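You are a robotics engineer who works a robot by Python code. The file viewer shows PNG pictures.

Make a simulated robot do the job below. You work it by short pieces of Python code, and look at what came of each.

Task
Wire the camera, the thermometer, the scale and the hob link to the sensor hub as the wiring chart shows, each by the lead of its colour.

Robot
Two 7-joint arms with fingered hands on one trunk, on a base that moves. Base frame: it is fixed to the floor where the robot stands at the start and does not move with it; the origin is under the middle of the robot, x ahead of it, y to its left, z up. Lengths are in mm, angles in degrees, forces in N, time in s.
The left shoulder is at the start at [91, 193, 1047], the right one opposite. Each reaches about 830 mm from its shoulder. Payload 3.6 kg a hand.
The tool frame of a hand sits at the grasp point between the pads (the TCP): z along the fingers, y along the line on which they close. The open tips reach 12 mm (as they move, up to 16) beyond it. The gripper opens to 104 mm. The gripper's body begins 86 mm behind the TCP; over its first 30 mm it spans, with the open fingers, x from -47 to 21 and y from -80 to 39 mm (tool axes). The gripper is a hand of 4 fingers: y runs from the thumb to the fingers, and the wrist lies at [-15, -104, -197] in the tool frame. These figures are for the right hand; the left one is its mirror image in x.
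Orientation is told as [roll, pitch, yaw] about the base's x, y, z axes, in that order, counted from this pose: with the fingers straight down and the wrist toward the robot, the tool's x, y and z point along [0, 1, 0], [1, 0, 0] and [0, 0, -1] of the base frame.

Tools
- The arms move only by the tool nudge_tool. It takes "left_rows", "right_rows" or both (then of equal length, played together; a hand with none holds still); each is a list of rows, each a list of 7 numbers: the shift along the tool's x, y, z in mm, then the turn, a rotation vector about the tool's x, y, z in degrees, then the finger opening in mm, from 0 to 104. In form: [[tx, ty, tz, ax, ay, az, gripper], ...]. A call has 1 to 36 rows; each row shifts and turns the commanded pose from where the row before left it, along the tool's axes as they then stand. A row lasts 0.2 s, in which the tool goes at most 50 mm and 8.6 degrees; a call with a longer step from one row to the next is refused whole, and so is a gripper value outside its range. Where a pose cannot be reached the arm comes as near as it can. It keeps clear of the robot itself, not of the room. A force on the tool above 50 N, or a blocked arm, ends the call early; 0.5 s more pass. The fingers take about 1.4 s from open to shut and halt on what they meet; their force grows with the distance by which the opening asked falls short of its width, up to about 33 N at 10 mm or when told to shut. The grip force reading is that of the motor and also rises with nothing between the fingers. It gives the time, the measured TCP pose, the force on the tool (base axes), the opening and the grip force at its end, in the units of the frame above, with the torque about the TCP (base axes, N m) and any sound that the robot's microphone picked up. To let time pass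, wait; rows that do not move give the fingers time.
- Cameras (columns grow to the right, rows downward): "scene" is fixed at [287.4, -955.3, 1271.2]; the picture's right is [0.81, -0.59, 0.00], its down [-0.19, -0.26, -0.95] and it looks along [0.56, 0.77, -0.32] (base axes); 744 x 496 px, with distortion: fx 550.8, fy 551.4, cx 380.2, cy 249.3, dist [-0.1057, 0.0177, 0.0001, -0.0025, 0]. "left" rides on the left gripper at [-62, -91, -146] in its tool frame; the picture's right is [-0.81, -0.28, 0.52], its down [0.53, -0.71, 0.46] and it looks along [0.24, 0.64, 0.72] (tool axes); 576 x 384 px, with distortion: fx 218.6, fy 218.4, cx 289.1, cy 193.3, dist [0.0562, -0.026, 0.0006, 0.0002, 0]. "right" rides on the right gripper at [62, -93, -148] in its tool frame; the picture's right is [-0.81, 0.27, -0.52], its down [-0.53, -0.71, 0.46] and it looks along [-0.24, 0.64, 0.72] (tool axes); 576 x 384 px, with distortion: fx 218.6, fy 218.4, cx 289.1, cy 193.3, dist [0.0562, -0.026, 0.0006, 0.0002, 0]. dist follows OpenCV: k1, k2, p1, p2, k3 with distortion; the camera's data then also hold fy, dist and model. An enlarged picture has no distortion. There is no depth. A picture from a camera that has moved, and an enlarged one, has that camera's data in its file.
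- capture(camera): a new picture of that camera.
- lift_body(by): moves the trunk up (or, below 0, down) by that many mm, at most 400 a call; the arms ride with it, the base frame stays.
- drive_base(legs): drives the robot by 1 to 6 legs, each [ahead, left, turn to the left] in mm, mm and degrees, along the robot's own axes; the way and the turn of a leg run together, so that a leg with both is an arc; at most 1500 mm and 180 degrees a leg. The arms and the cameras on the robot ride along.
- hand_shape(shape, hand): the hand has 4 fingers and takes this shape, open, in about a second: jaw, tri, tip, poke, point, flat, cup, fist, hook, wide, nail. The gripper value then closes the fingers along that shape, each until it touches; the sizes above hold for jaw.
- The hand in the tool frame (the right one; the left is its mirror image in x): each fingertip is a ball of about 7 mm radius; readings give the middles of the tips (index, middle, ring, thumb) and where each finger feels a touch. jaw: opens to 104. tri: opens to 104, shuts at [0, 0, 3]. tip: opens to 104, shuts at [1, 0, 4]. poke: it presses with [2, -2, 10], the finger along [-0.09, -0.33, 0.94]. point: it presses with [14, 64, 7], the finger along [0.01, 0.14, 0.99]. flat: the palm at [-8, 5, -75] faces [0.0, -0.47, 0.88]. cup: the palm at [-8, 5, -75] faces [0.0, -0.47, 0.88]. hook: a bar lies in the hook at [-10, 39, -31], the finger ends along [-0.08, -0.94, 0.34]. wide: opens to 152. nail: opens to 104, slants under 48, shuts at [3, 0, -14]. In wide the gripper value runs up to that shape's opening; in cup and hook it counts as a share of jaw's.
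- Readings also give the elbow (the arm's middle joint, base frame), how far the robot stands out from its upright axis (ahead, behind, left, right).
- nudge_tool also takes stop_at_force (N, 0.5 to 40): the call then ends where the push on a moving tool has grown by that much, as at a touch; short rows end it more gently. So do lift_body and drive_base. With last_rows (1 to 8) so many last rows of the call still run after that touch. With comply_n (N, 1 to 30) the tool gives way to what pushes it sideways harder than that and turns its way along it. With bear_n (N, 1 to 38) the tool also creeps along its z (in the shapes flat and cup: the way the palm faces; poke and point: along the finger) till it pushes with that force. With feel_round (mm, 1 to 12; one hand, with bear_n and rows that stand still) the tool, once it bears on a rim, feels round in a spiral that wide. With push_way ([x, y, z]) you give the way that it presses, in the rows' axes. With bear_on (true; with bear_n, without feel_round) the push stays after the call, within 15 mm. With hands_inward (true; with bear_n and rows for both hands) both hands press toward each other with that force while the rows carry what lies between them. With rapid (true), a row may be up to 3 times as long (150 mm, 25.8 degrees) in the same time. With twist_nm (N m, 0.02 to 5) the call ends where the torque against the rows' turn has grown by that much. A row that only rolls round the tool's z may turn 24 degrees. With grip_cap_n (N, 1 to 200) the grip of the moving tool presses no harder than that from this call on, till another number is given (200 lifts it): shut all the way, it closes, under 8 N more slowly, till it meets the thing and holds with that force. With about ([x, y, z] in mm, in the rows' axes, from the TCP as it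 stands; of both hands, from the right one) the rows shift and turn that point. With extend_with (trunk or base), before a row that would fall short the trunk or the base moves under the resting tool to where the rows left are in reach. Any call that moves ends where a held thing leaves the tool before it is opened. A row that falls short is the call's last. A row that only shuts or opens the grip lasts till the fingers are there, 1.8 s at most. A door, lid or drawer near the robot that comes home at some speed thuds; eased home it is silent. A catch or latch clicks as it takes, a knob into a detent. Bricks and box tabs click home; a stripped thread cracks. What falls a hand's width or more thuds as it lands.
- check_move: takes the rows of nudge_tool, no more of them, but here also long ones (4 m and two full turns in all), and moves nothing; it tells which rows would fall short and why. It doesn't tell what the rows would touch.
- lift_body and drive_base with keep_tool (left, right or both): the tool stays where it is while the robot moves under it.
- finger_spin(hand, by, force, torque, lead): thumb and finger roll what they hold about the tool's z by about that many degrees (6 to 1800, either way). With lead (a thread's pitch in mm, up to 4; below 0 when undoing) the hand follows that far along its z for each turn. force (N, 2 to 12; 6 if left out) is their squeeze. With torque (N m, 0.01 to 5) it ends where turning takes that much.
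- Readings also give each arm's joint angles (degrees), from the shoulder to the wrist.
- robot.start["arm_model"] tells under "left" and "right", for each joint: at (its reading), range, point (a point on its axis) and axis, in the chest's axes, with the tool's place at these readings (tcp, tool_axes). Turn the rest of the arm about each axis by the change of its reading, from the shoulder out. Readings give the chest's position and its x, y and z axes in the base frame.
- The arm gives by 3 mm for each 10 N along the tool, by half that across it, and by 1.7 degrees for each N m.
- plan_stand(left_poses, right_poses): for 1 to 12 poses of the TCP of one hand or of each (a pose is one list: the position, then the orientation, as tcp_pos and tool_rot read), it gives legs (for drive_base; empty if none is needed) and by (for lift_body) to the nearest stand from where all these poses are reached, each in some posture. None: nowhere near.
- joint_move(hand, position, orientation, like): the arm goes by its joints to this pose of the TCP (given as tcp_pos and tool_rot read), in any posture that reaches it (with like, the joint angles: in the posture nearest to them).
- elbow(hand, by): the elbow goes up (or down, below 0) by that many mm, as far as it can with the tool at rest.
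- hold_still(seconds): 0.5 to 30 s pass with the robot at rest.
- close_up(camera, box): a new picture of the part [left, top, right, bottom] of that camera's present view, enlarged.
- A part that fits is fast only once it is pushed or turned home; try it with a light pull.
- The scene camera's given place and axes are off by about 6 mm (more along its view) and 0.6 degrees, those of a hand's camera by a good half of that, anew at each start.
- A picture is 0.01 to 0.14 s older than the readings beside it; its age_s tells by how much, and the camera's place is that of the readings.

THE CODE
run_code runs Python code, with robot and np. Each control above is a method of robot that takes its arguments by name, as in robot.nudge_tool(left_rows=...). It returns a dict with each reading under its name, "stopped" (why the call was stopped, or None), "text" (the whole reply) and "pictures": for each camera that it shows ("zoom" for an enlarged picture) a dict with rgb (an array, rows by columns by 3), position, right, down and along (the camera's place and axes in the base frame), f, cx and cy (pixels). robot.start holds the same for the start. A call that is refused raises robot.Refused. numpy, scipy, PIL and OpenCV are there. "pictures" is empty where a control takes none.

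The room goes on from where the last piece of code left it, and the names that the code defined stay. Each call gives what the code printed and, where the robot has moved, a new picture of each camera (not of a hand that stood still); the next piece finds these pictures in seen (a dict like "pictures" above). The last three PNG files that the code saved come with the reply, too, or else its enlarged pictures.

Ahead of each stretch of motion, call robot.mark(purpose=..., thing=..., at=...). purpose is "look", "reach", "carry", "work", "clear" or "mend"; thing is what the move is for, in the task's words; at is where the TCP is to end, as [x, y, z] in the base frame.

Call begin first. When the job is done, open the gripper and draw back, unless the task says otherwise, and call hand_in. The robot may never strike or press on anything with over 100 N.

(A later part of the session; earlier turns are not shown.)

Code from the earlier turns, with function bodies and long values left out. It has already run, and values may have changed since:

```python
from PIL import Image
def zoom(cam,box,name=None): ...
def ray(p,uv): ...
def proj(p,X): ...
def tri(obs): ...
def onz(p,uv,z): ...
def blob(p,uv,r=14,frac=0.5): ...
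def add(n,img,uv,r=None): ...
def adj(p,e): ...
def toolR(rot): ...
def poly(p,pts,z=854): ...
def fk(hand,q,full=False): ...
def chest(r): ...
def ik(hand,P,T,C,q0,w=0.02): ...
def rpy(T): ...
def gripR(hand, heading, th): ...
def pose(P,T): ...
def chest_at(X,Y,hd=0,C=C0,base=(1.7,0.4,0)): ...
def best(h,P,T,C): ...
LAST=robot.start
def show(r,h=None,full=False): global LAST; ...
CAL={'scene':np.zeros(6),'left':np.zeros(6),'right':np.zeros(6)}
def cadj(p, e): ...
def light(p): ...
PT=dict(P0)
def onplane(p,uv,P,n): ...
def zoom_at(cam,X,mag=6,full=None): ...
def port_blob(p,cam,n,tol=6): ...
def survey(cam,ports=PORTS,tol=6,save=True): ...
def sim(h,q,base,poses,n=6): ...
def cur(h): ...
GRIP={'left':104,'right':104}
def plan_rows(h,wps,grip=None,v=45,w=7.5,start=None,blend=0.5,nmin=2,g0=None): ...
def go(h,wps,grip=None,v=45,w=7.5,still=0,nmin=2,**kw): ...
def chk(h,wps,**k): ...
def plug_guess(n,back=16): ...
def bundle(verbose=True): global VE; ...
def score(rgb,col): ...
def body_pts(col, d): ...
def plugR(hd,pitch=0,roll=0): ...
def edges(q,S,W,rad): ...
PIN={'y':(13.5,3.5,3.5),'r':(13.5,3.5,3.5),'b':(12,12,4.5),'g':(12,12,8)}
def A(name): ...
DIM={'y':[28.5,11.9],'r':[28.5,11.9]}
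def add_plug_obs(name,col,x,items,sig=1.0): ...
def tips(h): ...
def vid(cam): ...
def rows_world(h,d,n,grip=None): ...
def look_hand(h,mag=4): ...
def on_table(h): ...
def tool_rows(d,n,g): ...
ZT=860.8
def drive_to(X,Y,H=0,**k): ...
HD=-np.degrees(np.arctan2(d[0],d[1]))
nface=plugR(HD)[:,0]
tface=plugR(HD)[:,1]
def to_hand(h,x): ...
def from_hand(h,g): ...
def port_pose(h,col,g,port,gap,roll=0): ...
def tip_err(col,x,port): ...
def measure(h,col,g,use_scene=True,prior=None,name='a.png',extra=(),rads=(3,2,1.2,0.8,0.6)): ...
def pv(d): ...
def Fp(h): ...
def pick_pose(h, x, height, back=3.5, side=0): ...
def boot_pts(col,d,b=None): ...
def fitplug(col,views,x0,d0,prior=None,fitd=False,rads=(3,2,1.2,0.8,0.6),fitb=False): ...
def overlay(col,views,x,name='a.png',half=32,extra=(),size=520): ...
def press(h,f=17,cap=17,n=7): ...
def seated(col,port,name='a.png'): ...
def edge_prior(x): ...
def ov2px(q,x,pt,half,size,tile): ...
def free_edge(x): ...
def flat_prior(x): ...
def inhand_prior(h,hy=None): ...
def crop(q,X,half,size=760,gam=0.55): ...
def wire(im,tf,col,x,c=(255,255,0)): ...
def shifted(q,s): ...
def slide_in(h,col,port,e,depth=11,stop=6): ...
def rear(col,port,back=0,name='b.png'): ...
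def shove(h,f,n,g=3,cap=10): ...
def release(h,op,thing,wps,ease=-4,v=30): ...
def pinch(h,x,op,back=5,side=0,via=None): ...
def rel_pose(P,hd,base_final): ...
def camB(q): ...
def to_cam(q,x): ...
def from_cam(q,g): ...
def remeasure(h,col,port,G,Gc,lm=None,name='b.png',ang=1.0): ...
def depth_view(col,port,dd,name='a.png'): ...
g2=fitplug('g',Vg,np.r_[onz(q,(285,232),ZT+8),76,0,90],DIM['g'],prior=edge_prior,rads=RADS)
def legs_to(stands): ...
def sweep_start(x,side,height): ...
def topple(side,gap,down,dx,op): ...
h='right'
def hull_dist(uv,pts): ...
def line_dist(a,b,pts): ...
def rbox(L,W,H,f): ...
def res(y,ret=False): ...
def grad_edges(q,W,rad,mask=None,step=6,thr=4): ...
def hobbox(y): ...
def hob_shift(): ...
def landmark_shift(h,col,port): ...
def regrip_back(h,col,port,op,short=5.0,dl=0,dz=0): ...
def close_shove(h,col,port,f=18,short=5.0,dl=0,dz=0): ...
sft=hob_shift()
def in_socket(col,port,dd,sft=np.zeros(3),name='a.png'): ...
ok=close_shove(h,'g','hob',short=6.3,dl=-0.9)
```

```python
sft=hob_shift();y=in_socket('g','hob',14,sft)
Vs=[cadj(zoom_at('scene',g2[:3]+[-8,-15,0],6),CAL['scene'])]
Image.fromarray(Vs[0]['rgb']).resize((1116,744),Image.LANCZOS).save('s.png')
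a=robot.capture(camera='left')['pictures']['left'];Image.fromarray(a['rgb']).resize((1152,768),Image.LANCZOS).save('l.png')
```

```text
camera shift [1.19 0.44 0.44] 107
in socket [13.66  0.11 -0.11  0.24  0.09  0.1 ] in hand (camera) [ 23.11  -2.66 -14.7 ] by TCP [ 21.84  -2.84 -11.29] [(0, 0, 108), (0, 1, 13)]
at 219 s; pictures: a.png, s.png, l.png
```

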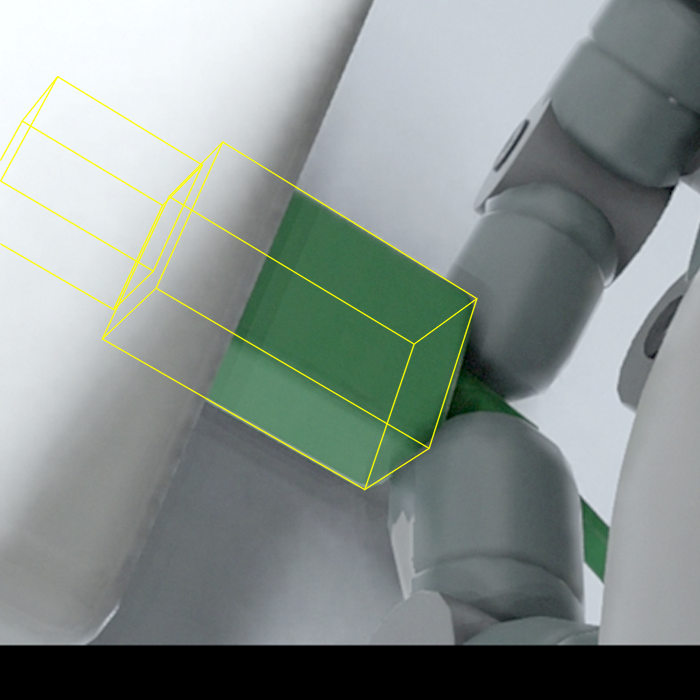

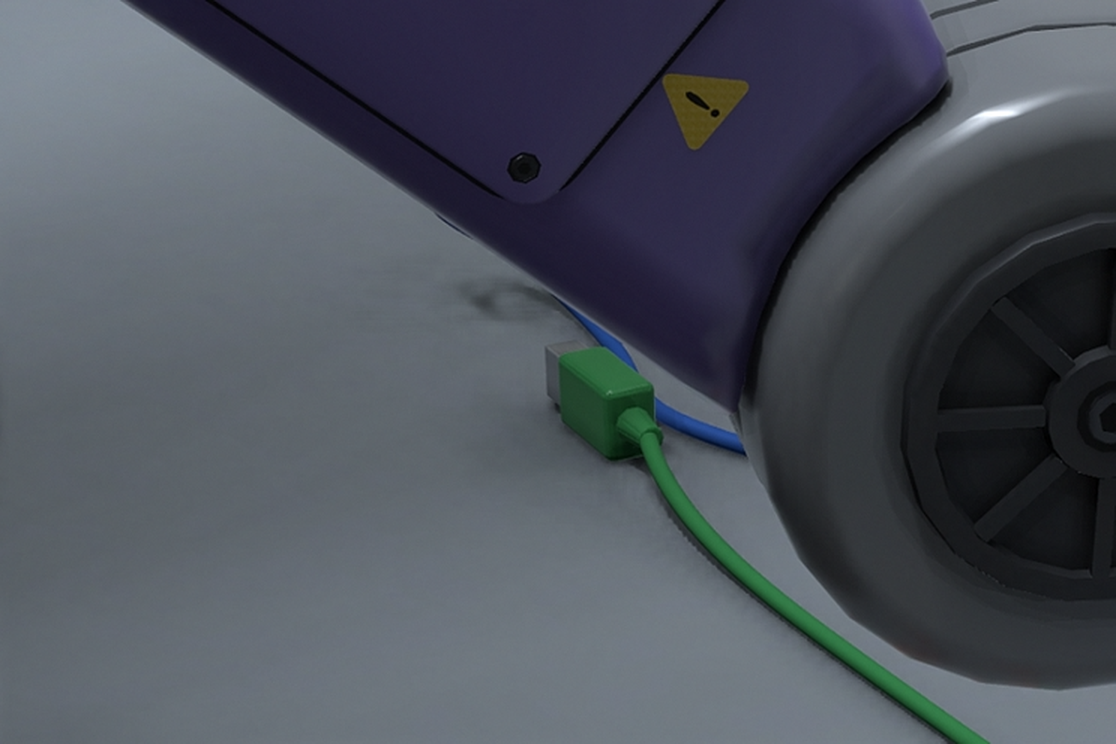

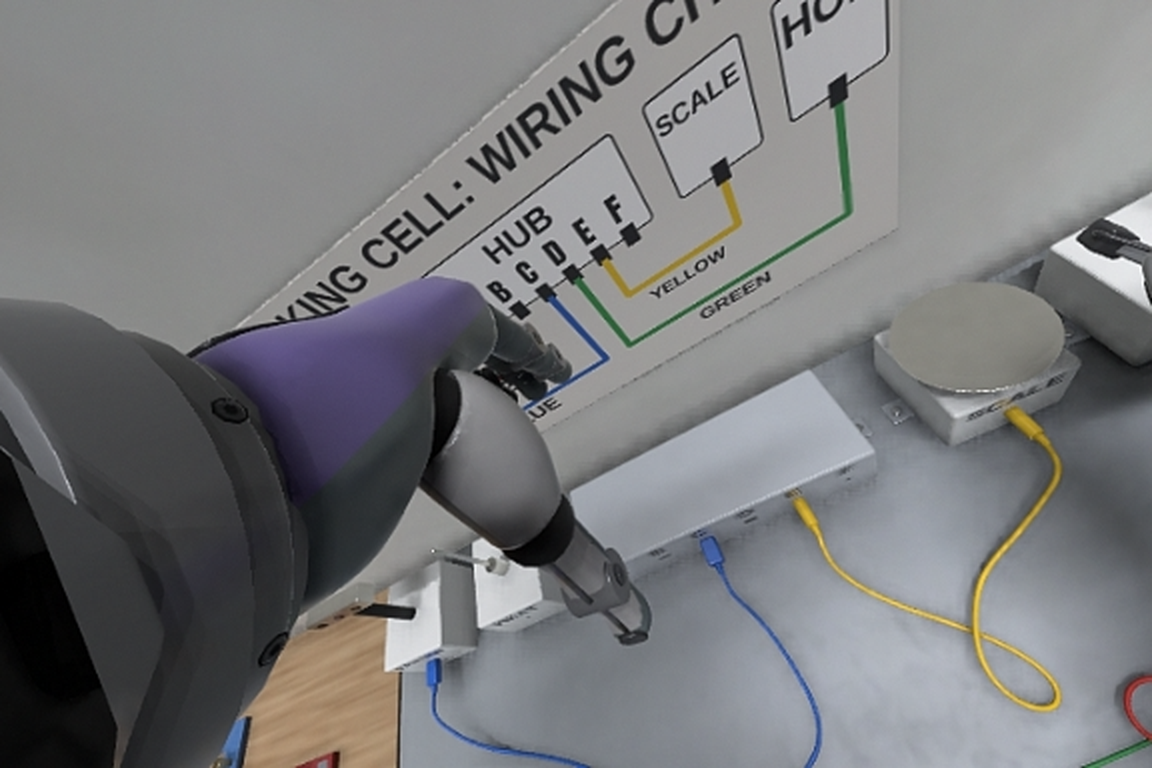

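```python
q=Vs[0];c0=onz(q,np.array([605,402])/1.5,ZT+8.3);print(c0)
g2=fitplug('g',Vs,np.r_[c0,80,0,90],DIM['g'],prior=edge_prior);print(g2,fitplug.n,fitplug.sd)
a,tf=crop(q,g2[:3],30,700,0.7);wire(a,tf,'g',g2);Image.fromarray(a).save('a.png')
bl=np.array([onz(q,np.array(p)/1.5,ZT+2) for p in[(570,312),(625,360),(668,415),(700,433),(740,443)]]);Rg=plugR(g2[3]);print((bl-g2[:3])@Rg)
gr=np.array([onz(q,np.array(p)/1.5,ZT+2) for p in[(720,545),(800,610),(960,730)]]);print((gr-g2[:3])@Rg)
qj=np.array(LAST['right_joint angles'])
Ps,Ts=sweep_start(g2,-1,16);print(Ps)
Gd=dict(c=np.array([9,-1,-13.2]),R=np.diag([1,-1,-1.]),d=np.array(DIM['g']));Pd,Td=port_pose(h,'g',Gd,'D',5)
for base in[(395,-140,0),(395,-40,0),(395,20,0),(395,70,0),(380,70,0)]:
    sim(h,qj,base,[('up',np.array([860,-450+base[1]+140,950]),gripR(h,15,0)),('g2',Ps,Ts),('pick',Ps+[-25,5,-24],Ts),('lift',Ps+[0,-20,40],gripR(h,50,0)),('D',Pd,Td),('in',Pd+nface*25,Td)])
```

```text
[777.37 -66.25 869.1 ]
[776.46 -68.42 869.15  83.58   0.05  89.94  27.3   16.7   11.7 ] [(0, 0, 70), (0, 1, 5)] [0.11 0.2  0.05 0.31 0.25 0.29]
[[ 72.91 -21.87  -6.35]
 [ 38.32 -20.68  -6.35]
 [  2.99 -15.6   -6.35]
 [-10.09 -17.37  -6.35]
 [-19.65 -22.49  -6.35]]
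[[ -67.97    4.15   -6.35]
 [-105.58    3.82   -6.35]
 [-170.47    1.26   -6.35]]
[772.26 -70.46 876.8 ]
(395, -140, 0) up maxerr 0.0 minmargin 4 [  45.   -5.    8.  112.  -46. -111.   42.] elbow [ 597. -308.  966.] min z 966
(395, -140, 0) g2 maxerr 0.0 minmargin 6 [ 22. -14. -44. 113. -36. -95.  37.] elbow [ 471. -239.  941.] min z 938
(395, -140, 0) pick maxerr 0.0 minmargin 10 [ 20.  -9. -49. 113. -36. -94.  44.] elbow [ 460. -261.  934.] min z 934
(395, -140, 0) lift maxerr 0.0 minmargin 1 [  28.  -22.  -45.  108.  -54. -114.   59.] elbow [ 498. -197.  961.] min z 937
(395, -140, 0) D maxerr 4.8 minmargin 0 [  73.  -23.  -11.   40.  -39. -111.  110.] elbow [ 687. -208. 1083.] min z 969
(395, -140, 0) in maxerr 1.1 minmargin 0 [ 88. -23. -13.  13. -29. -99. 119.] elbow [ 718. -207. 1153.] min z 1090
(395, -40, 0) up maxerr 0.0 minmargin 4 [  45.   -5.    8.  112.  -46. -111.   42.] elbow [ 597. -208.  966.] min z 966
(395, -40, 0) g2 maxerr 0.0 minmargin 6 [ 16.  -6. -32. 127. -28. -93.  26.] elbow [ 444. -188.  928.] min z 928
(395, -40, 0) pick maxerr 0.0 minmargin 16 [ 12.  -2. -35. 128. -29. -90.  31.] elbow [ 419. -206.  927.] min z 927
(395, -40, 0) lift maxerr 0.0 minmargin 6 [  21.  -16.  -33.  124.  -52. -109.   44.] elbow [ 470. -132.  943.] min z 928
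(395, -40, 0) D maxerr 0.0 minmargin 4 [  64.  -17.   -1.   60.  -50. -109.   92.] elbow [ 668. -141. 1039.] min z 949
(395, -40, 0) in maxerr 0.0 minmargin 6 [  71.  -15.   -2.   48.  -46. -106.   97.] elbow [ 692. -151. 1065.] min z 1042
(395, 20, 0) up maxerr 0.0 minmargin 4 [  45.   -5.    8.  112.  -46. -111.   42.] elbow [ 597. -148.  966.] min z 966
(395, 20, 0) g2 maxerr 0.0 minmargin 6 [ 14.  -1. -22. 133. -20. -92.  20.] elbow [ 432. -155.  926.] min z 926
(395, 20, 0) pick maxerr 0.0 minmargin 11 [  8.   2. -25. 133. -21. -87.  24.] elbow [ 400. -170.  928.] min z 926
(395, 20, 0) lift maxerr 0.0 minmargin 8 [  20.  -12.  -25.  131.  -47. -107.   37.] elbow [463. -95. 935.] min z 928
(395, 20, 0) D maxerr 0.0 minmargin 7 [  62.  -13.    4.   66.  -51. -107.   85.] elbow [ 665. -104. 1027.] min z 940
(395, 20, 0) in maxerr 0.0 minmargin 9 [  68.  -12.    4.   55.  -49. -104.   89.] elbow [ 687. -112. 1050.] min z 1030
(395, 70, 0) up maxerr 0.0 minmargin 4 [  45.   -5.    8.  112.  -46. -111.   42.] elbow [597. -98. 966.] min z 966
(395, 70, 0) g2 maxerr 0.0 minmargin 7 [ 12.   2. -12. 136. -11. -91.  15.] elbow [ 424. -126.  926.] min z 925
(395, 70, 0) pick maxerr 0.0 minmargin 8 [  5.   4. -15. 136. -13. -85.  19.] elbow [ 387. -138.  931.] min z 926
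(395, 70, 0) lift maxerr 0.0 minmargin 7 [  19.   -9.  -16.  135.  -40. -106.   32.] elbow [461. -67. 931.] min z 927
(395, 70, 0) D maxerr 0.0 minmargin 9 [  61.   -9.    7.   68.  -51. -104.   80.] elbow [ 666.  -76. 1022.] min z 935
(395, 70, 0) in maxerr 0.0 minmargin 11 [  67.   -8.    8.   58.  -50. -101.   83.] elbow [ 687.  -82. 1044.] min z 1025
(380, 70, 0) up maxerr 0.0 minmargin 5 [  47.   -5.    8.  108.  -46. -110.   44.] elbow [ 593. -100.  972.] min z 972
(380, 70, 0) g2 maxerr 0.0 minmargin 8 [ 15.   1. -12. 133. -11. -91.  15.] elbow [ 424. -125.  925.] min z 925
(380, 70, 0) pick maxerr 0.0 minmargin 10 [  8.   4. -14. 134. -12. -86.  19.] elbow [ 388. -137.  928.] min z 925
(380, 70, 0) lift maxerr 0.0 minmargin 9 [  22.   -9.  -15.  133.  -39. -106.   33.] elbow [461. -69. 931.] min z 926
(380, 70, 0) D maxerr 0.0 minmargin 9 [  65.   -9.    7.   62.  -50. -103.   82.] elbow [ 664.  -80. 1034.] min z 937
(380, 70, 0) in maxerr 0.0 minmargin 13 [ 71.  -7.   8.  50. -49. -99.  86.] elbow [ 686.  -87. 1061.] min z 1038
at 219 s; pictures: a.png
```

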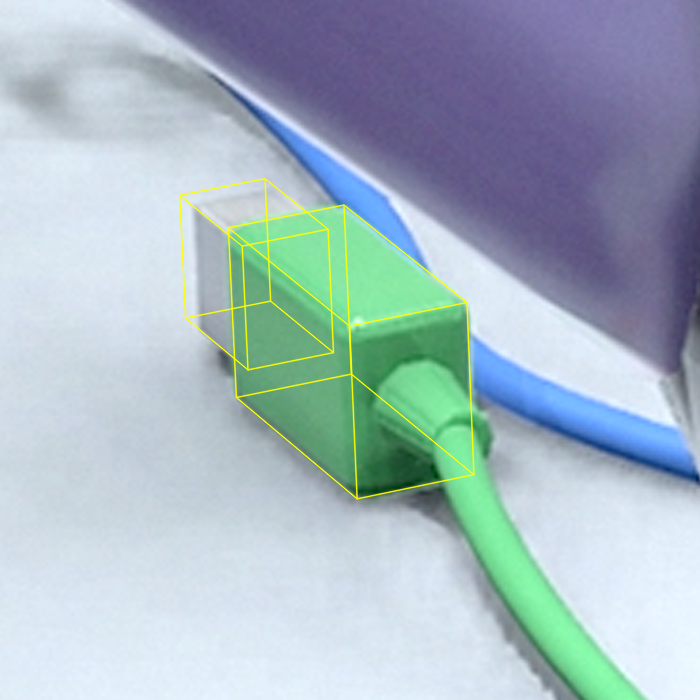

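```python
release(h,26,'green lead',[(np.array([880,-560,940]),gripR(h,3,0)),(np.array([825,-400,950]),gripR(h,35,0))],v=40)
Ps,Ts=sweep_start(g2,-1,16)
robot.mark(purpose='reach',thing='green lead',at=[float(v) for v in Ps])
drive_to(395,20,0)
go(h,[(Ps+[3,-25,32],gripR(h,76,0)),(Ps,Ts)],v=35,still=1)
V=[cadj(zoom_at('right',g2[:3],5),CAL['right']),cadj(zoom_at('scene',g2[:3],6),CAL['scene'])]
x=fitplug('g',V[:1],g2[:6],DIM['g'],prior=edge_prior,rads=(4,3,2,1.2,0.8,0.6));print(x,fitplug.n,to_hand(h,x)['c'])
overlay('g',V,x,'a.png',size=640,half=36)
```

```text
t 221.5 stopped None base [395.5, -139.7, -0.5]
right tcp [827.4, -400.6, 950.1] rot [-0.3, -0.3, -54.6] F [-0.7, -0.3, 1.2] T [0.0, 0.03, -0.02] w 26.6 gf 0.0
  q [35.8, -1.5, -2.6, 127.0, -34.7, -114.2, 34.4] elbow [550.5, -328.6, 938.2] tips [[1.8, 21.2, -14.2], [-8.4, -4.0, -47.1], [-24.6, -6.9, -54.3], [2.3, -21.0, -15.4]]
  | right joints allow a turn about the tool's z of: [40.0, -280.0]
t 223.7 stopped None base [397.5, 12.6, -0.7]
left tcp [944.1, -12.6, 1247.6] rot [0.0, 0.1, -0.7] F [0.3, -0.6, 0.4] T [0.01, 0.01, 0.02] w 103.8 gf 0.1
  q [111.9, 5.4, -48.4, 83.8, 44.8, -115.1, 53.7] elbow [764.3, 208.8, 1257.2] tips [[-5.7, 57.8, 3.2], [10.3, 59.4, 3.9], [27.9, 59.6, 0.0], [0.0, -59.6, 1.7]]
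right tcp [827.2, -242.9, 951.7] rot [0.0, -0.1, -54.9] F [-0.5, 0.1, 0.5] T [0.03, -0.01, 0.01] w 26.6 gf 0.2
  q [36.1, -1.5, -2.5, 126.8, -34.7, -114.4, 34.3] elbow [553.1, -169.5, 941.0] tips [[1.8, 21.2, -14.2], [-8.4, -4.0, -47.1], [-24.6, -6.9, -54.3], [2.3, -21.0, -15.4]]
t 226.0 stopped None base [397.5, 13.0, -0.7]
right tcp [773.2, -70.2, 874.7] rot [-0.1, 0.2, -6.4] F [-1.4, -0.1, 0.5] T [0.0, -0.01, 0.03] w 26.6 gf 0.1
  q [21.1, 11.3, -31.7, 132.9, -13.6, -97.3, 35.1] elbow [468.3, -226.6, 928.6] tips [[1.8, 21.2, -14.2], [-8.4, -4.0, -47.1], [-24.6, -6.9, -54.3], [2.3, -21.0, -15.4]]
  | right joints allow a turn about the tool's z of: [50.0, -270.0]
[775.92 -65.78 869.14  83.17  -0.01  89.8   27.3   16.7   11.7 ] [(0, 0, 105), (0, 1, 27)] [4.71 2.23 5.54]
at 226 s; pictures: scene, right, left, a.png
```

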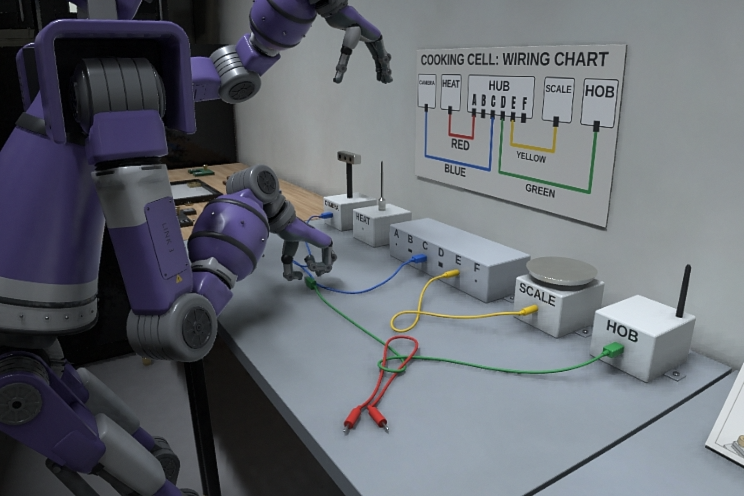

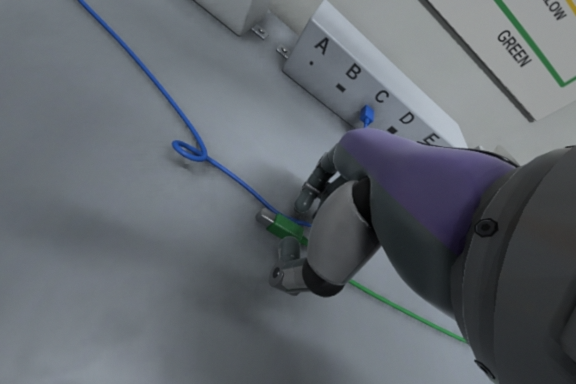

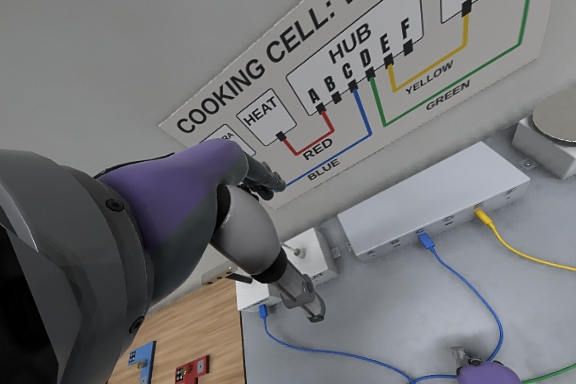

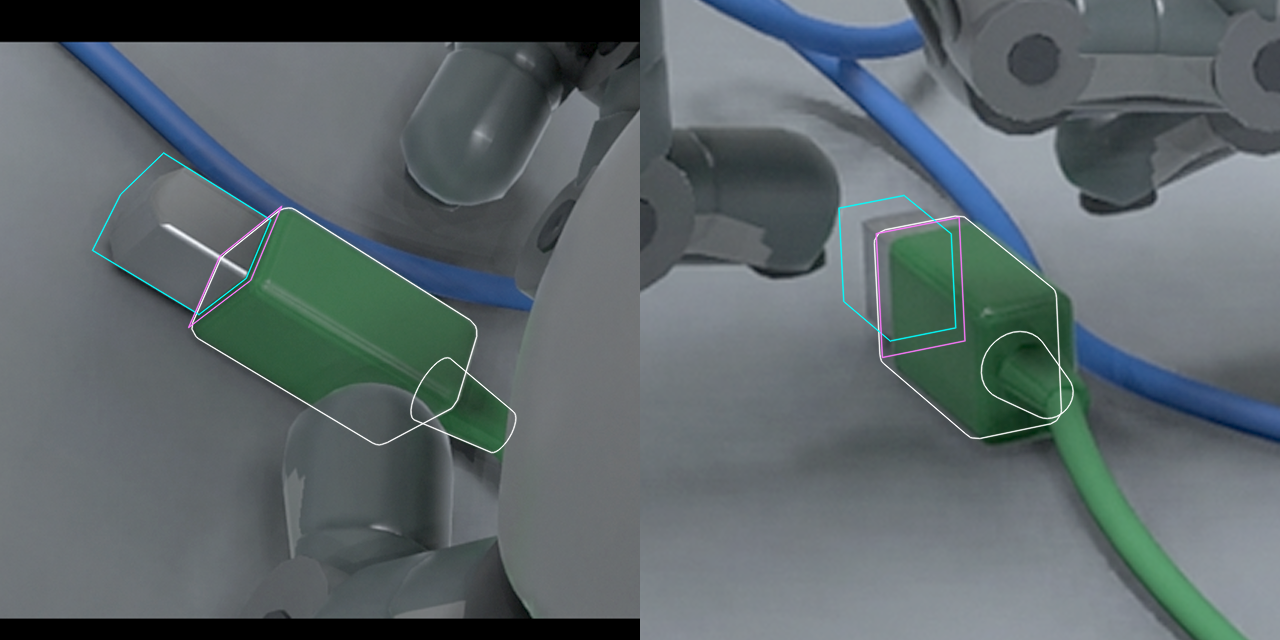

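```python
robot.mark(purpose='work',thing='green lead',at=[float(v) for v in cur(h)[0]+cur(h)[1]@np.array([2.5,-36,7])])
op=26;s=-1
rows=tool_rows([2.3,-2,14.5],2,op)+tool_rows([0,s*3,0],1,op)+tool_rows([0,s*12,-7.5],3,op)+tool_rows([0,s*7,0.5],2,op)+tool_rows([0,s*7,3.6],2,op)+tool_rows([0,s*4,0],2,op)+[[0,0,0,0,0,0,op]]*2+tool_rows([0,0,-4.5],2,op)+[[0,0,0,0,0,0,op]]
show(robot.nudge_tool(right_rows=rows),'right')
P,T=cur(h);c0=P+T@np.array([2.5,19,1.5]);c0[2]=ZT+5.9
V=[cadj(zoom_at('right',c0,5),CAL['right']),cadj(zoom_at('scene',c0,6),CAL['scene'])]
x=fitplug('g',V[:1],np.r_[c0,83,0,0],DIM['g'],prior=flat_prior,rads=(6,4,3,2,1.2,0.8,0.6));print(x,fitplug.n,to_hand(h,x)['c'])
overlay('g',V,x,'a.png',size=640,half=36)
```

```text
t 229.7 stopped None base [397.5, 13.0, -0.7]
right tcp [737.7, -65.9, 868.4] rot [-0.1, 0.2, -6.4] F [-0.4, -0.1, 0.2] T [0.0, -0.01, -0.01] w 26.2 gf 0.0
  q [15.4, 12.2, -34.9, 137.1, -18.2, -96.7, 36.7] elbow [438.8, -226.8, 926.2] tips [[2.0, 20.7, -13.7], [-8.4, -4.0, -47.1], [-24.6, -6.9, -54.3], [2.3, -21.0, -15.4]]
  | right joints allow a turn about the tool's z of: [30.0, -280.0]
[763.68 -66.49 866.51  84.86  -0.01   0.07  27.3   16.7   11.7 ] [(0, 0, 113)] [ 2.31 25.89  1.79]
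at 230 s; pictures: scene, right, a.png
```

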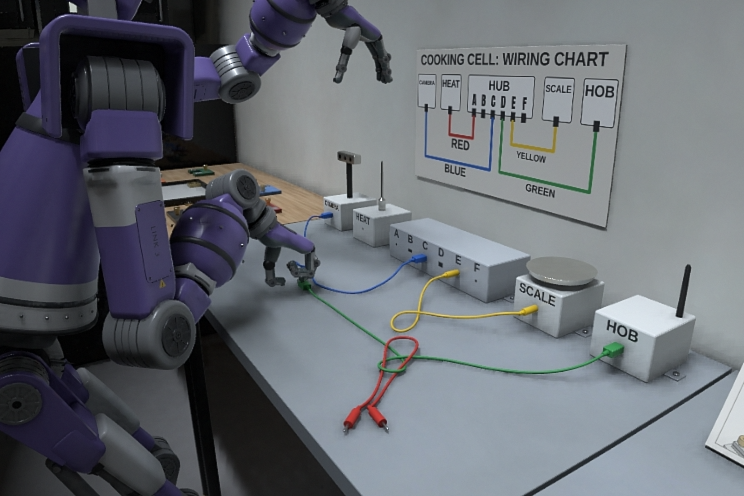

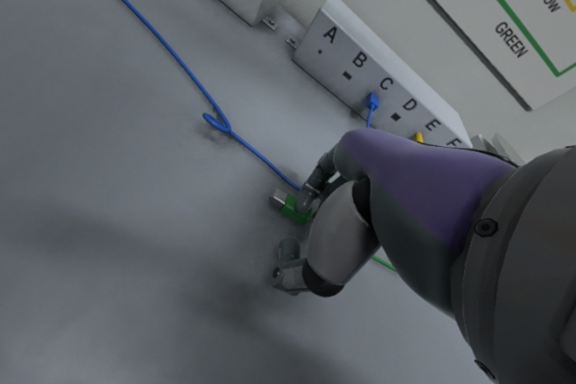

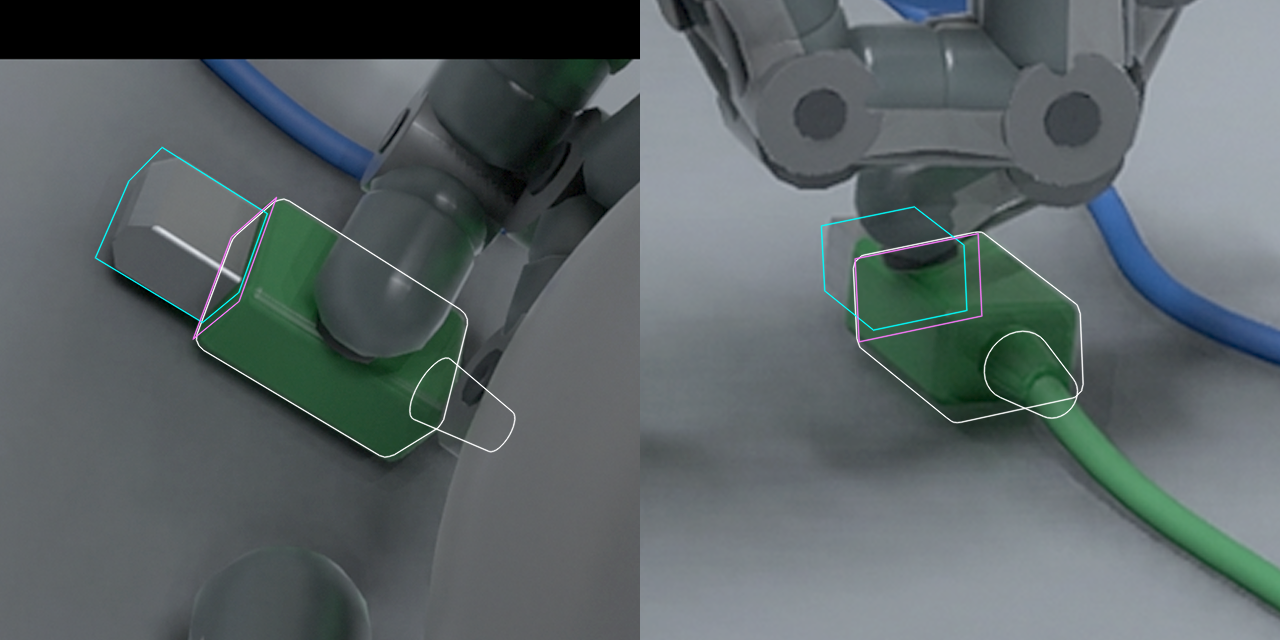

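```python
def tilt_prior(x):
    r=np.radians(x[5]);return [(x[2]-(ZT+(x[8]/2-1.6)*np.cos(r)+(x[7]/2-1.6)*abs(np.sin(r))+1.6))/0.5,x[4]/1.0]
x=fitplug('g',V,np.r_[x[:3]+[0,0,1],84,0,10],DIM['g'],prior=tilt_prior,rads=(3,2,1.2,0.8,0.6));print(x,fitplug.n,to_hand(h,x)['c'])
a,tf=crop(V[0],x[:3]+plugR(*x[3:6])[:,0]*5,26,760,0.7);b,tf2=crop(V[1],x[:3],22,760,0.7)
Image.fromarray(np.concatenate([a,b],1)).save('raw.png');a=a.copy();b=b.copy()
wire(a,tf,'g',x);wire(b,tf2,'g',x)
Image.fromarray(np.concatenate([a,b],1)).save('a.png');print(LAST['text'])
```

```text
[763.01 -66.07 867.3   84.05  -0.25   8.81  27.3   16.7   11.7 ] [(0, 0, 109), (1, 0, 55), (1, 1, 1)] [ 2.65 25.17  1.  ]
time: 229.7
left_tcp_pos: [944.5, -10.2, 1248.0]
left_tool_rot: [0.0, 0.0, -0.7]
left_wrist_force: [0.1, 0.1, 0.6]
left_wrist_torque: [-0.01, -0.02, -0.01]
left_width: 103.8
left_grip_force: 0.0
left_shape: jaw
left_fingertips: [[-5.7, 57.8, 3.2], [10.3, 59.4, 3.9], [27.9, 59.6, 0.0], [0.0, -59.6, 1.7]]
left_joint angles: [111.9, 5.4, -48.4, 83.8, 44.8, -115.1, 53.7]
left_elbow: [764.3, 208.8, 1257.2]
right_tcp_pos: [737.7, -65.9, 868.4]
right_tool_rot: [-0.1, 0.2, -6.4]
right_wrist_force: [-0.4, -0.1, 0.2]
right_wrist_torque: [0.0, -0.01, -0.01]
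right_width: 26.2
right_grip_force: 0.0
right_shape: nail
right_fingertips: [[2.0, 20.7, -13.7], [-8.4, -4.0, -47.1], [-24.6, -6.9, -54.3], [2.3, -21.0, -15.4]]
right_joint angles: [15.4, 12.2, -34.9, 137.1, -18.2, -96.7, 36.7]
right_elbow: [438.8, -226.8, 926.2]
right joints allow a turn about the tool's z of: [30.0, -280.0]
trunk travel left (down, up): [-463.0, 73.0]
robot x, y, heading: [397.5, 13.0, -0.7]
stands out: [623.0, 260.0, 271.0, 315.0]
chest position: [429.8, 14.9, 1241.6]
chest axes: [[0.9302, -0.0107, -0.3668], [0.0115, 0.9999, 0.0], [0.3668, -0.0042, 0.9303]]
at 230 s; pictures: raw.png, a.png
```

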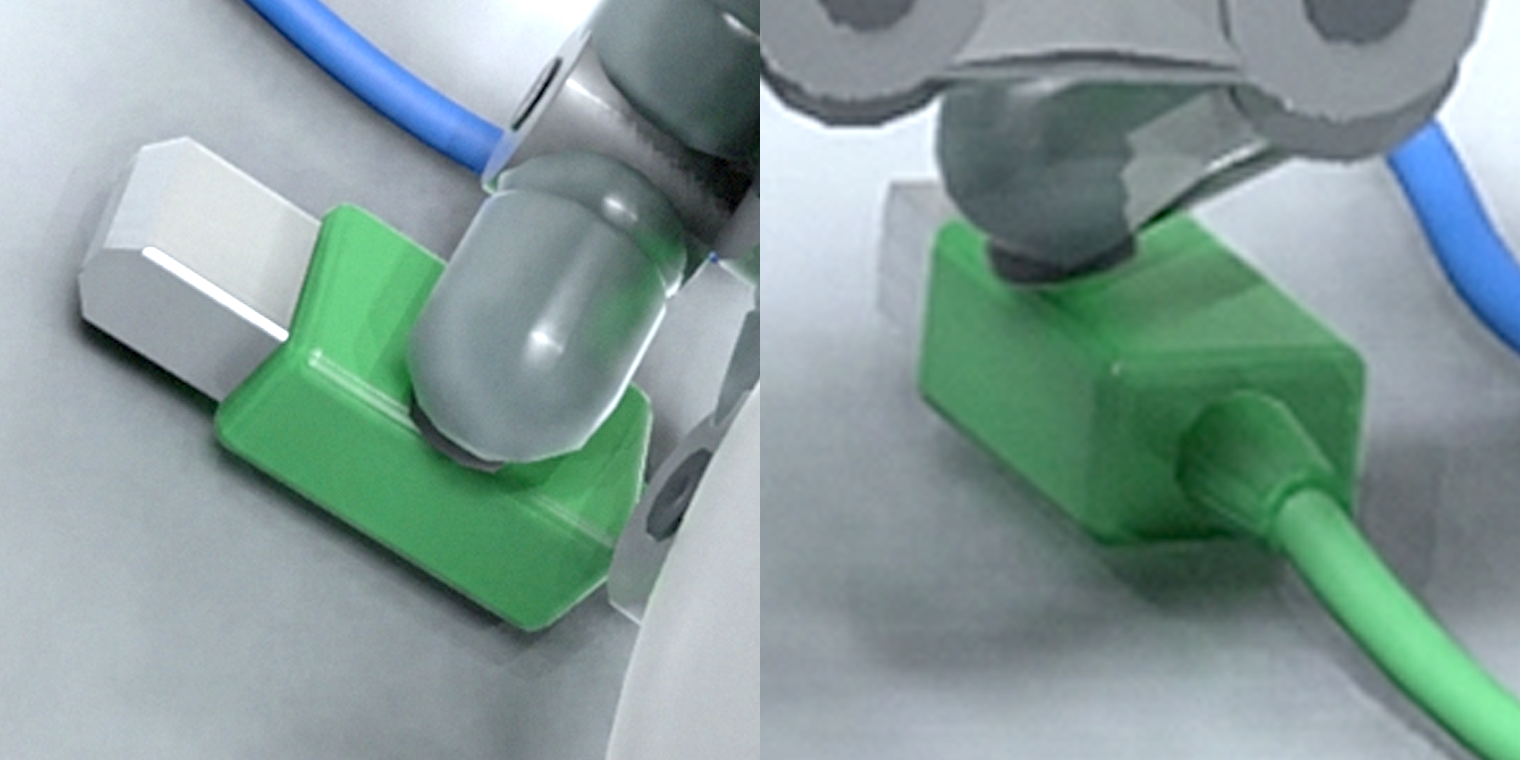

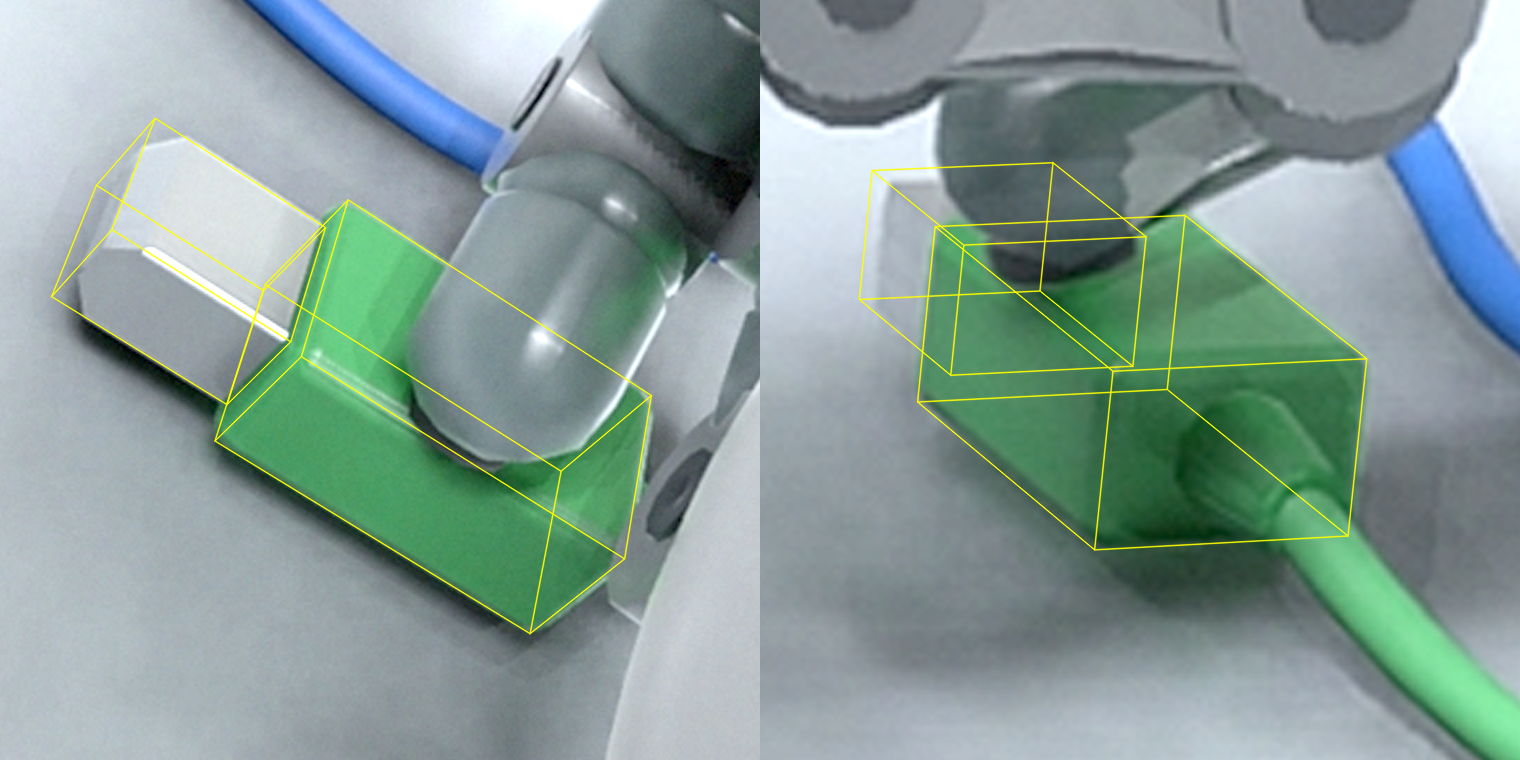

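```python
op=26
P,T=cur(h)
robot.mark(purpose='reach',thing='green lead',at=[float(v) for v in P+T@np.array([-6,18,14])])
st=[(0,0.5,2.0),(-0.5,1.5,1.4),(-2,4.2,0),(-2,4.2,0),(-1.5,4.0,0),(0,1.4,1.8),(0,1.2,2.2),(0,0.8,3.0),(0,0,2.5)]
rows=[[float(a),float(b),float(c),0,0,0,op] for a,b,c in st]
show(robot.nudge_tool(right_rows=rows),h)
P,T=cur(h);c0=P+T@np.array([8.5,5,-12]);c0[2]=ZT+6
V=[cadj(zoom_at('right',c0,5),CAL['right']),cadj(zoom_at('scene',c0,6),CAL['scene'])]
x=fitplug('g',V,np.r_[c0,84,0,3],DIM['g'],prior=tilt_prior,rads=(4,3,2,1.2,0.8,0.6));print(x,fitplug.n,to_hand(h,x)['c'])
a,tf=crop(V[0],x[:3]+plugR(*x[3:6])[:,0]*5,30,700,0.7);b,tf2=crop(V[1],x[:3],26,700,0.7)
wire(a,tf,'g',x);wire(b,tf2,'g',x)
Image.fromarray(np.concatenate([a,b],1)).save('a.png')
```

```text
t 232.4 stopped None base [397.5, 13.0, -0.7]
right tcp [756.6, -72.8, 858.0] rot [-0.2, 0.1, -6.5] F [0.9, 0.5, 0.4] T [0.01, -0.04, 0.04] w 25.8 gf 0.0
  q [16.8, 13.5, -32.8, 133.5, -15.1, -93.6, 37.2] elbow [444.3, -238.2, 924.2] tips [[2.0, 20.7, -13.7], [-8.4, -4.0, -47.1], [-24.6, -6.9, -54.3], [2.3, -21.0, -15.4]]
  | right joints allow a turn about the tool's z of: [30.0, -270.0]
[766.51 -66.22 866.21  89.84  -0.    14.66  27.3   16.7   11.7 ] [(0, 0, 120), (0, 1, 3), (1, 0, 33), (1, 1, 2)] [ 7.63  9.08 -8.26]
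at 232 s; pictures: scene, right, a.png
```

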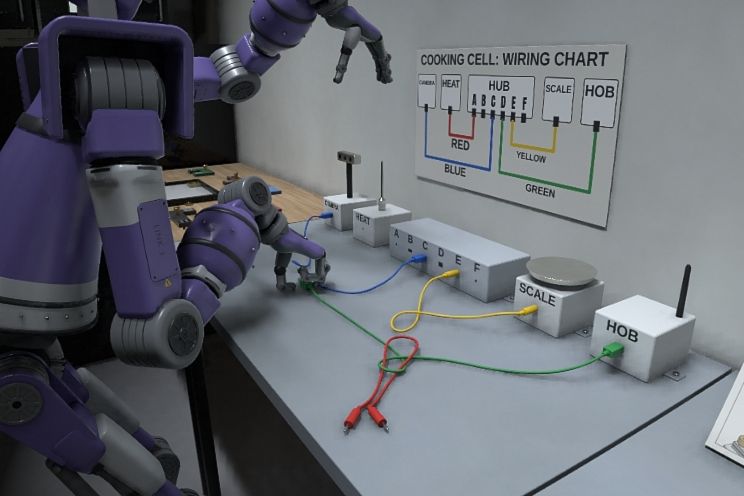

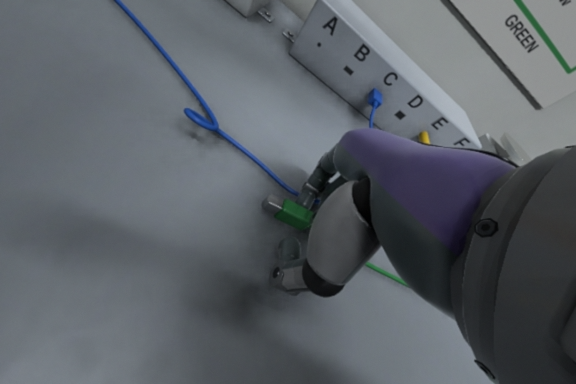

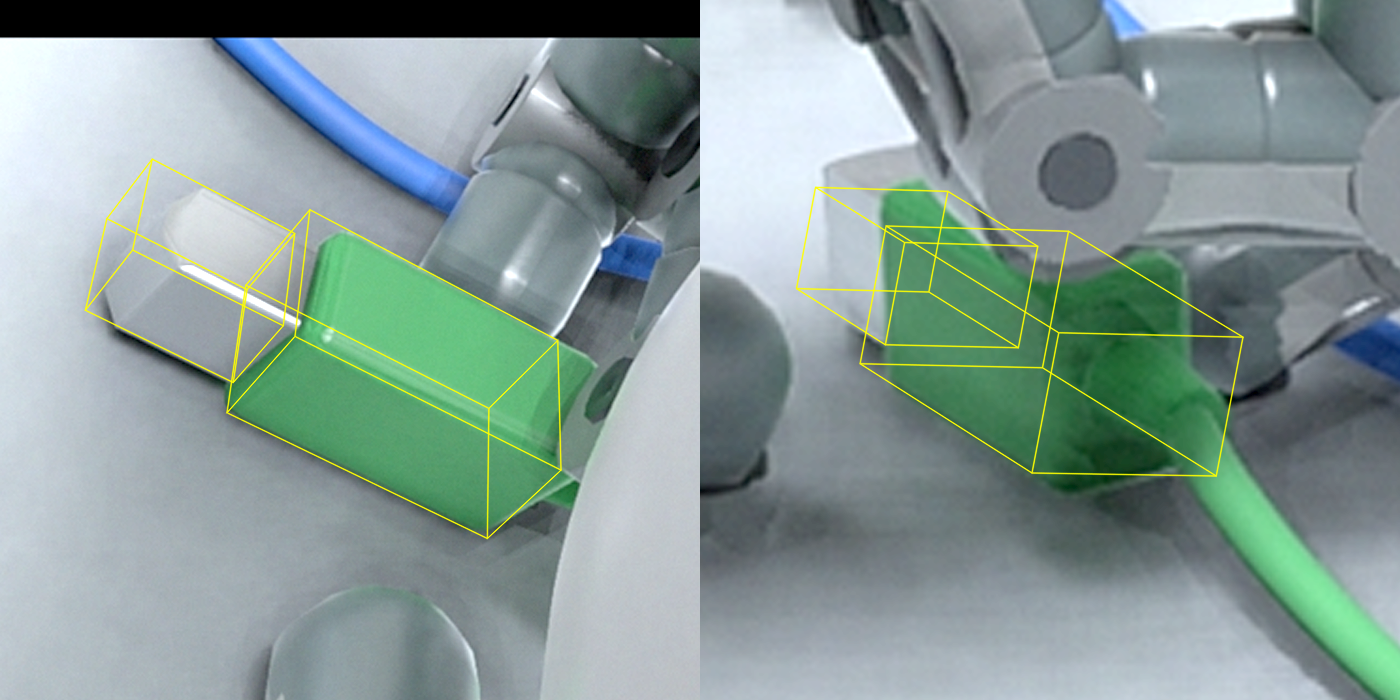

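```python
P,T=cur(h)
robot.mark(purpose='mend',thing='green lead',at=[float(v) for v in P+T@np.array([3,-21,3])])
st=[(1.5,0,2.0),(1.5,-2,1.5),(0,-5,0),(0,-6,0),(0,-5,0),(0,-3,0)]
show(robot.nudge_tool(right_rows=[[float(a),float(b),float(c),0,0,0,op] for a,b,c in st]),h)
P,T=cur(h);c0=P+T@np.array([4.5,7.5,-12]);c0[2]=ZT+8.35
V=[cadj(zoom_at('right',c0,5),CAL['right']),cadj(zoom_at('scene',c0,6),CAL['scene'])]
x=fitplug('g',V,np.r_[c0,86,0,90],DIM['g'],prior=edge_prior,rads=(4,3,2,1.2,0.8,0.6));print(x,fitplug.n,to_hand(h,x)['c'])
a,tf=crop(V[0],x[:3]+plugR(*x[3:6])[:,0]*5,30,700,0.7);b,tf2=crop(V[1],x[:3],26,700,0.7)
wire(a,tf,'g',x);wire(b,tf2,'g',x)
Image.fromarray(np.concatenate([a,b],1)).save('a.png')
```

```text
t 233.9 stopped None base [397.5, 13.0, -0.7]
right tcp [735.6, -67.4, 853.7] rot [-0.1, 0.1, -6.3] F [1.0, 0.3, 3.2] T [-0.02, -0.04, 0.0] w 26.9 gf 0.1
  q [13.4, 13.7, -35.1, 135.7, -18.4, -93.2, 38.4] elbow [425.5, -233.3, 928.3] tips [[2.0, 20.7, -13.7], [-8.6, -3.3, -47.5], [-24.6, -6.9, -54.3], [2.3, -21.0, -15.4]]
  | right_touch: [[-1.1, 14.8, -11.4], [-9.7, 20.6, -22.7], -, -]
  | right joints allow a turn about the tool's z of: [30.0, -300.0]
[741.28 -68.56 869.15 110.84  -0.07  89.92  27.3   16.7   11.7 ] [(0, 0, 77), (1, 0, 15), (1, 1, 5)] [ -0.56   5.75 -15.46]
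at 234 s; pictures: scene, right, a.png
```

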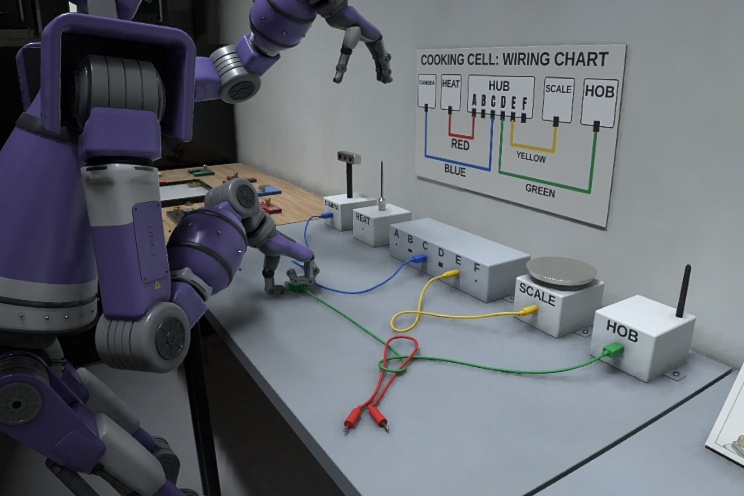

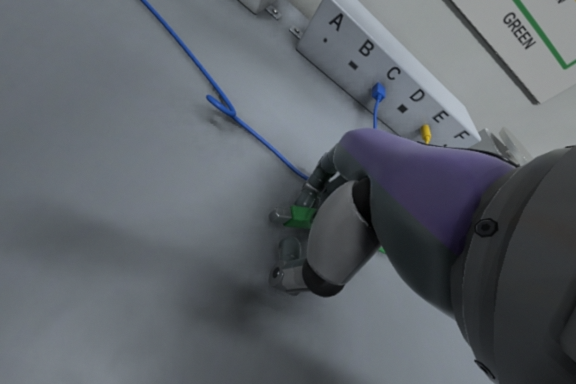

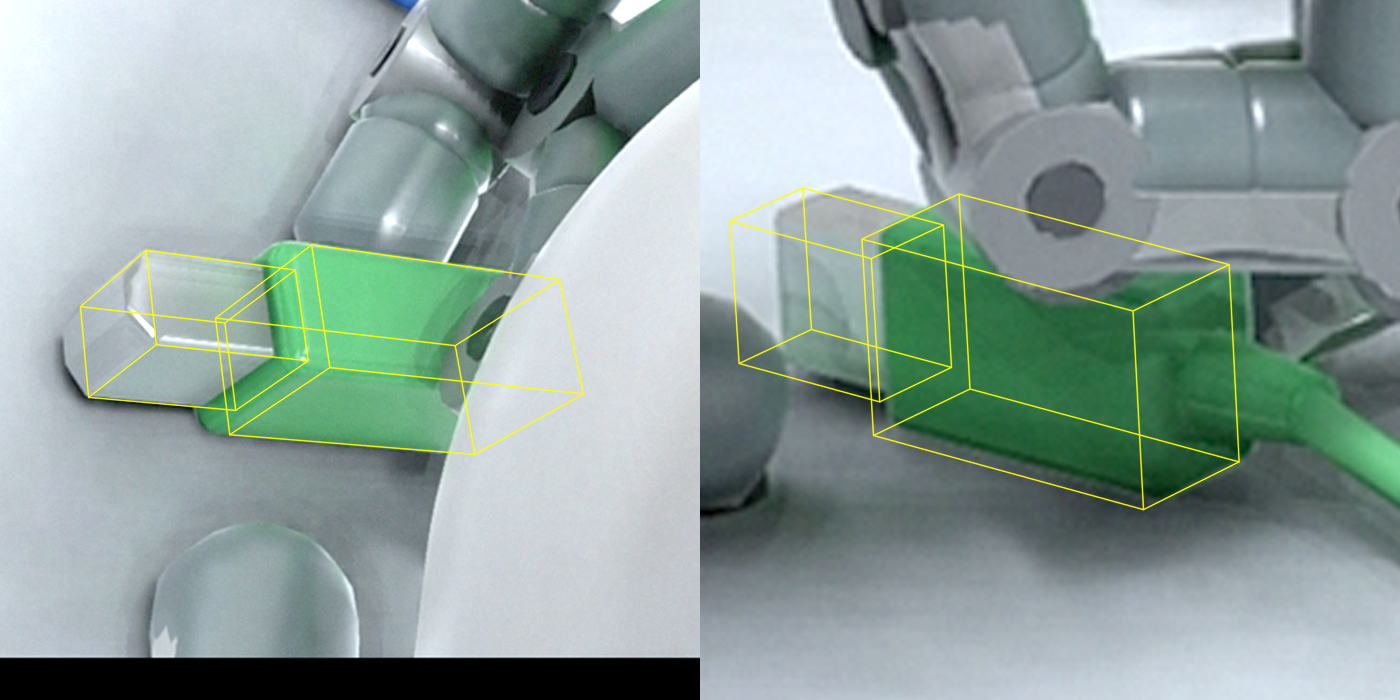

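```python
c0=x[:3]+plugR(x[3])[:,0]*2+[2,0,0]
x=fitplug('g',V,np.r_[c0,107,0,90],DIM['g'],prior=edge_prior,rads=(3,2,1.2,0.8,0.6));print(x,fitplug.n,to_hand(h,x)['c'])
a,tf=crop(V[0],x[:3]+plugR(*x[3:6])[:,0]*5,30,700,0.7);b,tf2=crop(V[1],x[:3],26,700,0.7)
wire(a,tf,'g',x);wire(b,tf2,'g',x)
Image.fromarray(np.concatenate([a,b],1)).save('a.png')
qj=np.array(LAST['right_joint angles'])
for hd in(100,108):
    T2=gripR(h,hd,0);sim(h,qj,(397.5,13,-0.7),[('a',np.array([748,-66,860]),T2),('b',np.array([775,-58,866]),T2),('c',np.array([757,-68,853]),T2)])
```

```text
[741.89 -70.15 869.15 110.95   0.02  89.96  27.3   16.7   11.7 ] [(0, 0, 70), (1, 0, 24), (1, 1, 4)] [ -2.07   6.53 -15.46]
(397.5, 13, -0.7) a maxerr 0.0 minmargin 8 [ 17.  20. -32. 135.  -2. -88.  28.] elbow [ 448. -271.  938.] min z 932
(397.5, 13, -0.7) b maxerr 0.0 minmargin 10 [ 23.  17. -32. 131.  -1. -89.  27.] elbow [ 476. -259.  936.] min z 936
(397.5, 13, -0.7) c maxerr 0.0 minmargin 11 [ 18.  20. -32. 133.  -1. -86.  28.] elbow [ 452. -273.  939.] min z 937
(397.5, 13, -0.7) a maxerr 0.0 minmargin 8 [ 19.  24. -32. 135.   5. -84.  23.] elbow [ 455. -292.  946.] min z 933
(397.5, 13, -0.7) b maxerr 0.0 minmargin 10 [ 24.  21. -32. 131.   7. -86.  23.] elbow [ 484. -281.  944.] min z 944
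(397.5, 13, -0.7) c maxerr 0.0 minmargin 11 [ 20.  24. -32. 133.   6. -82.  24.] elbow [ 462. -296.  948.] min z 944
at 234 s; pictures: a.png
```

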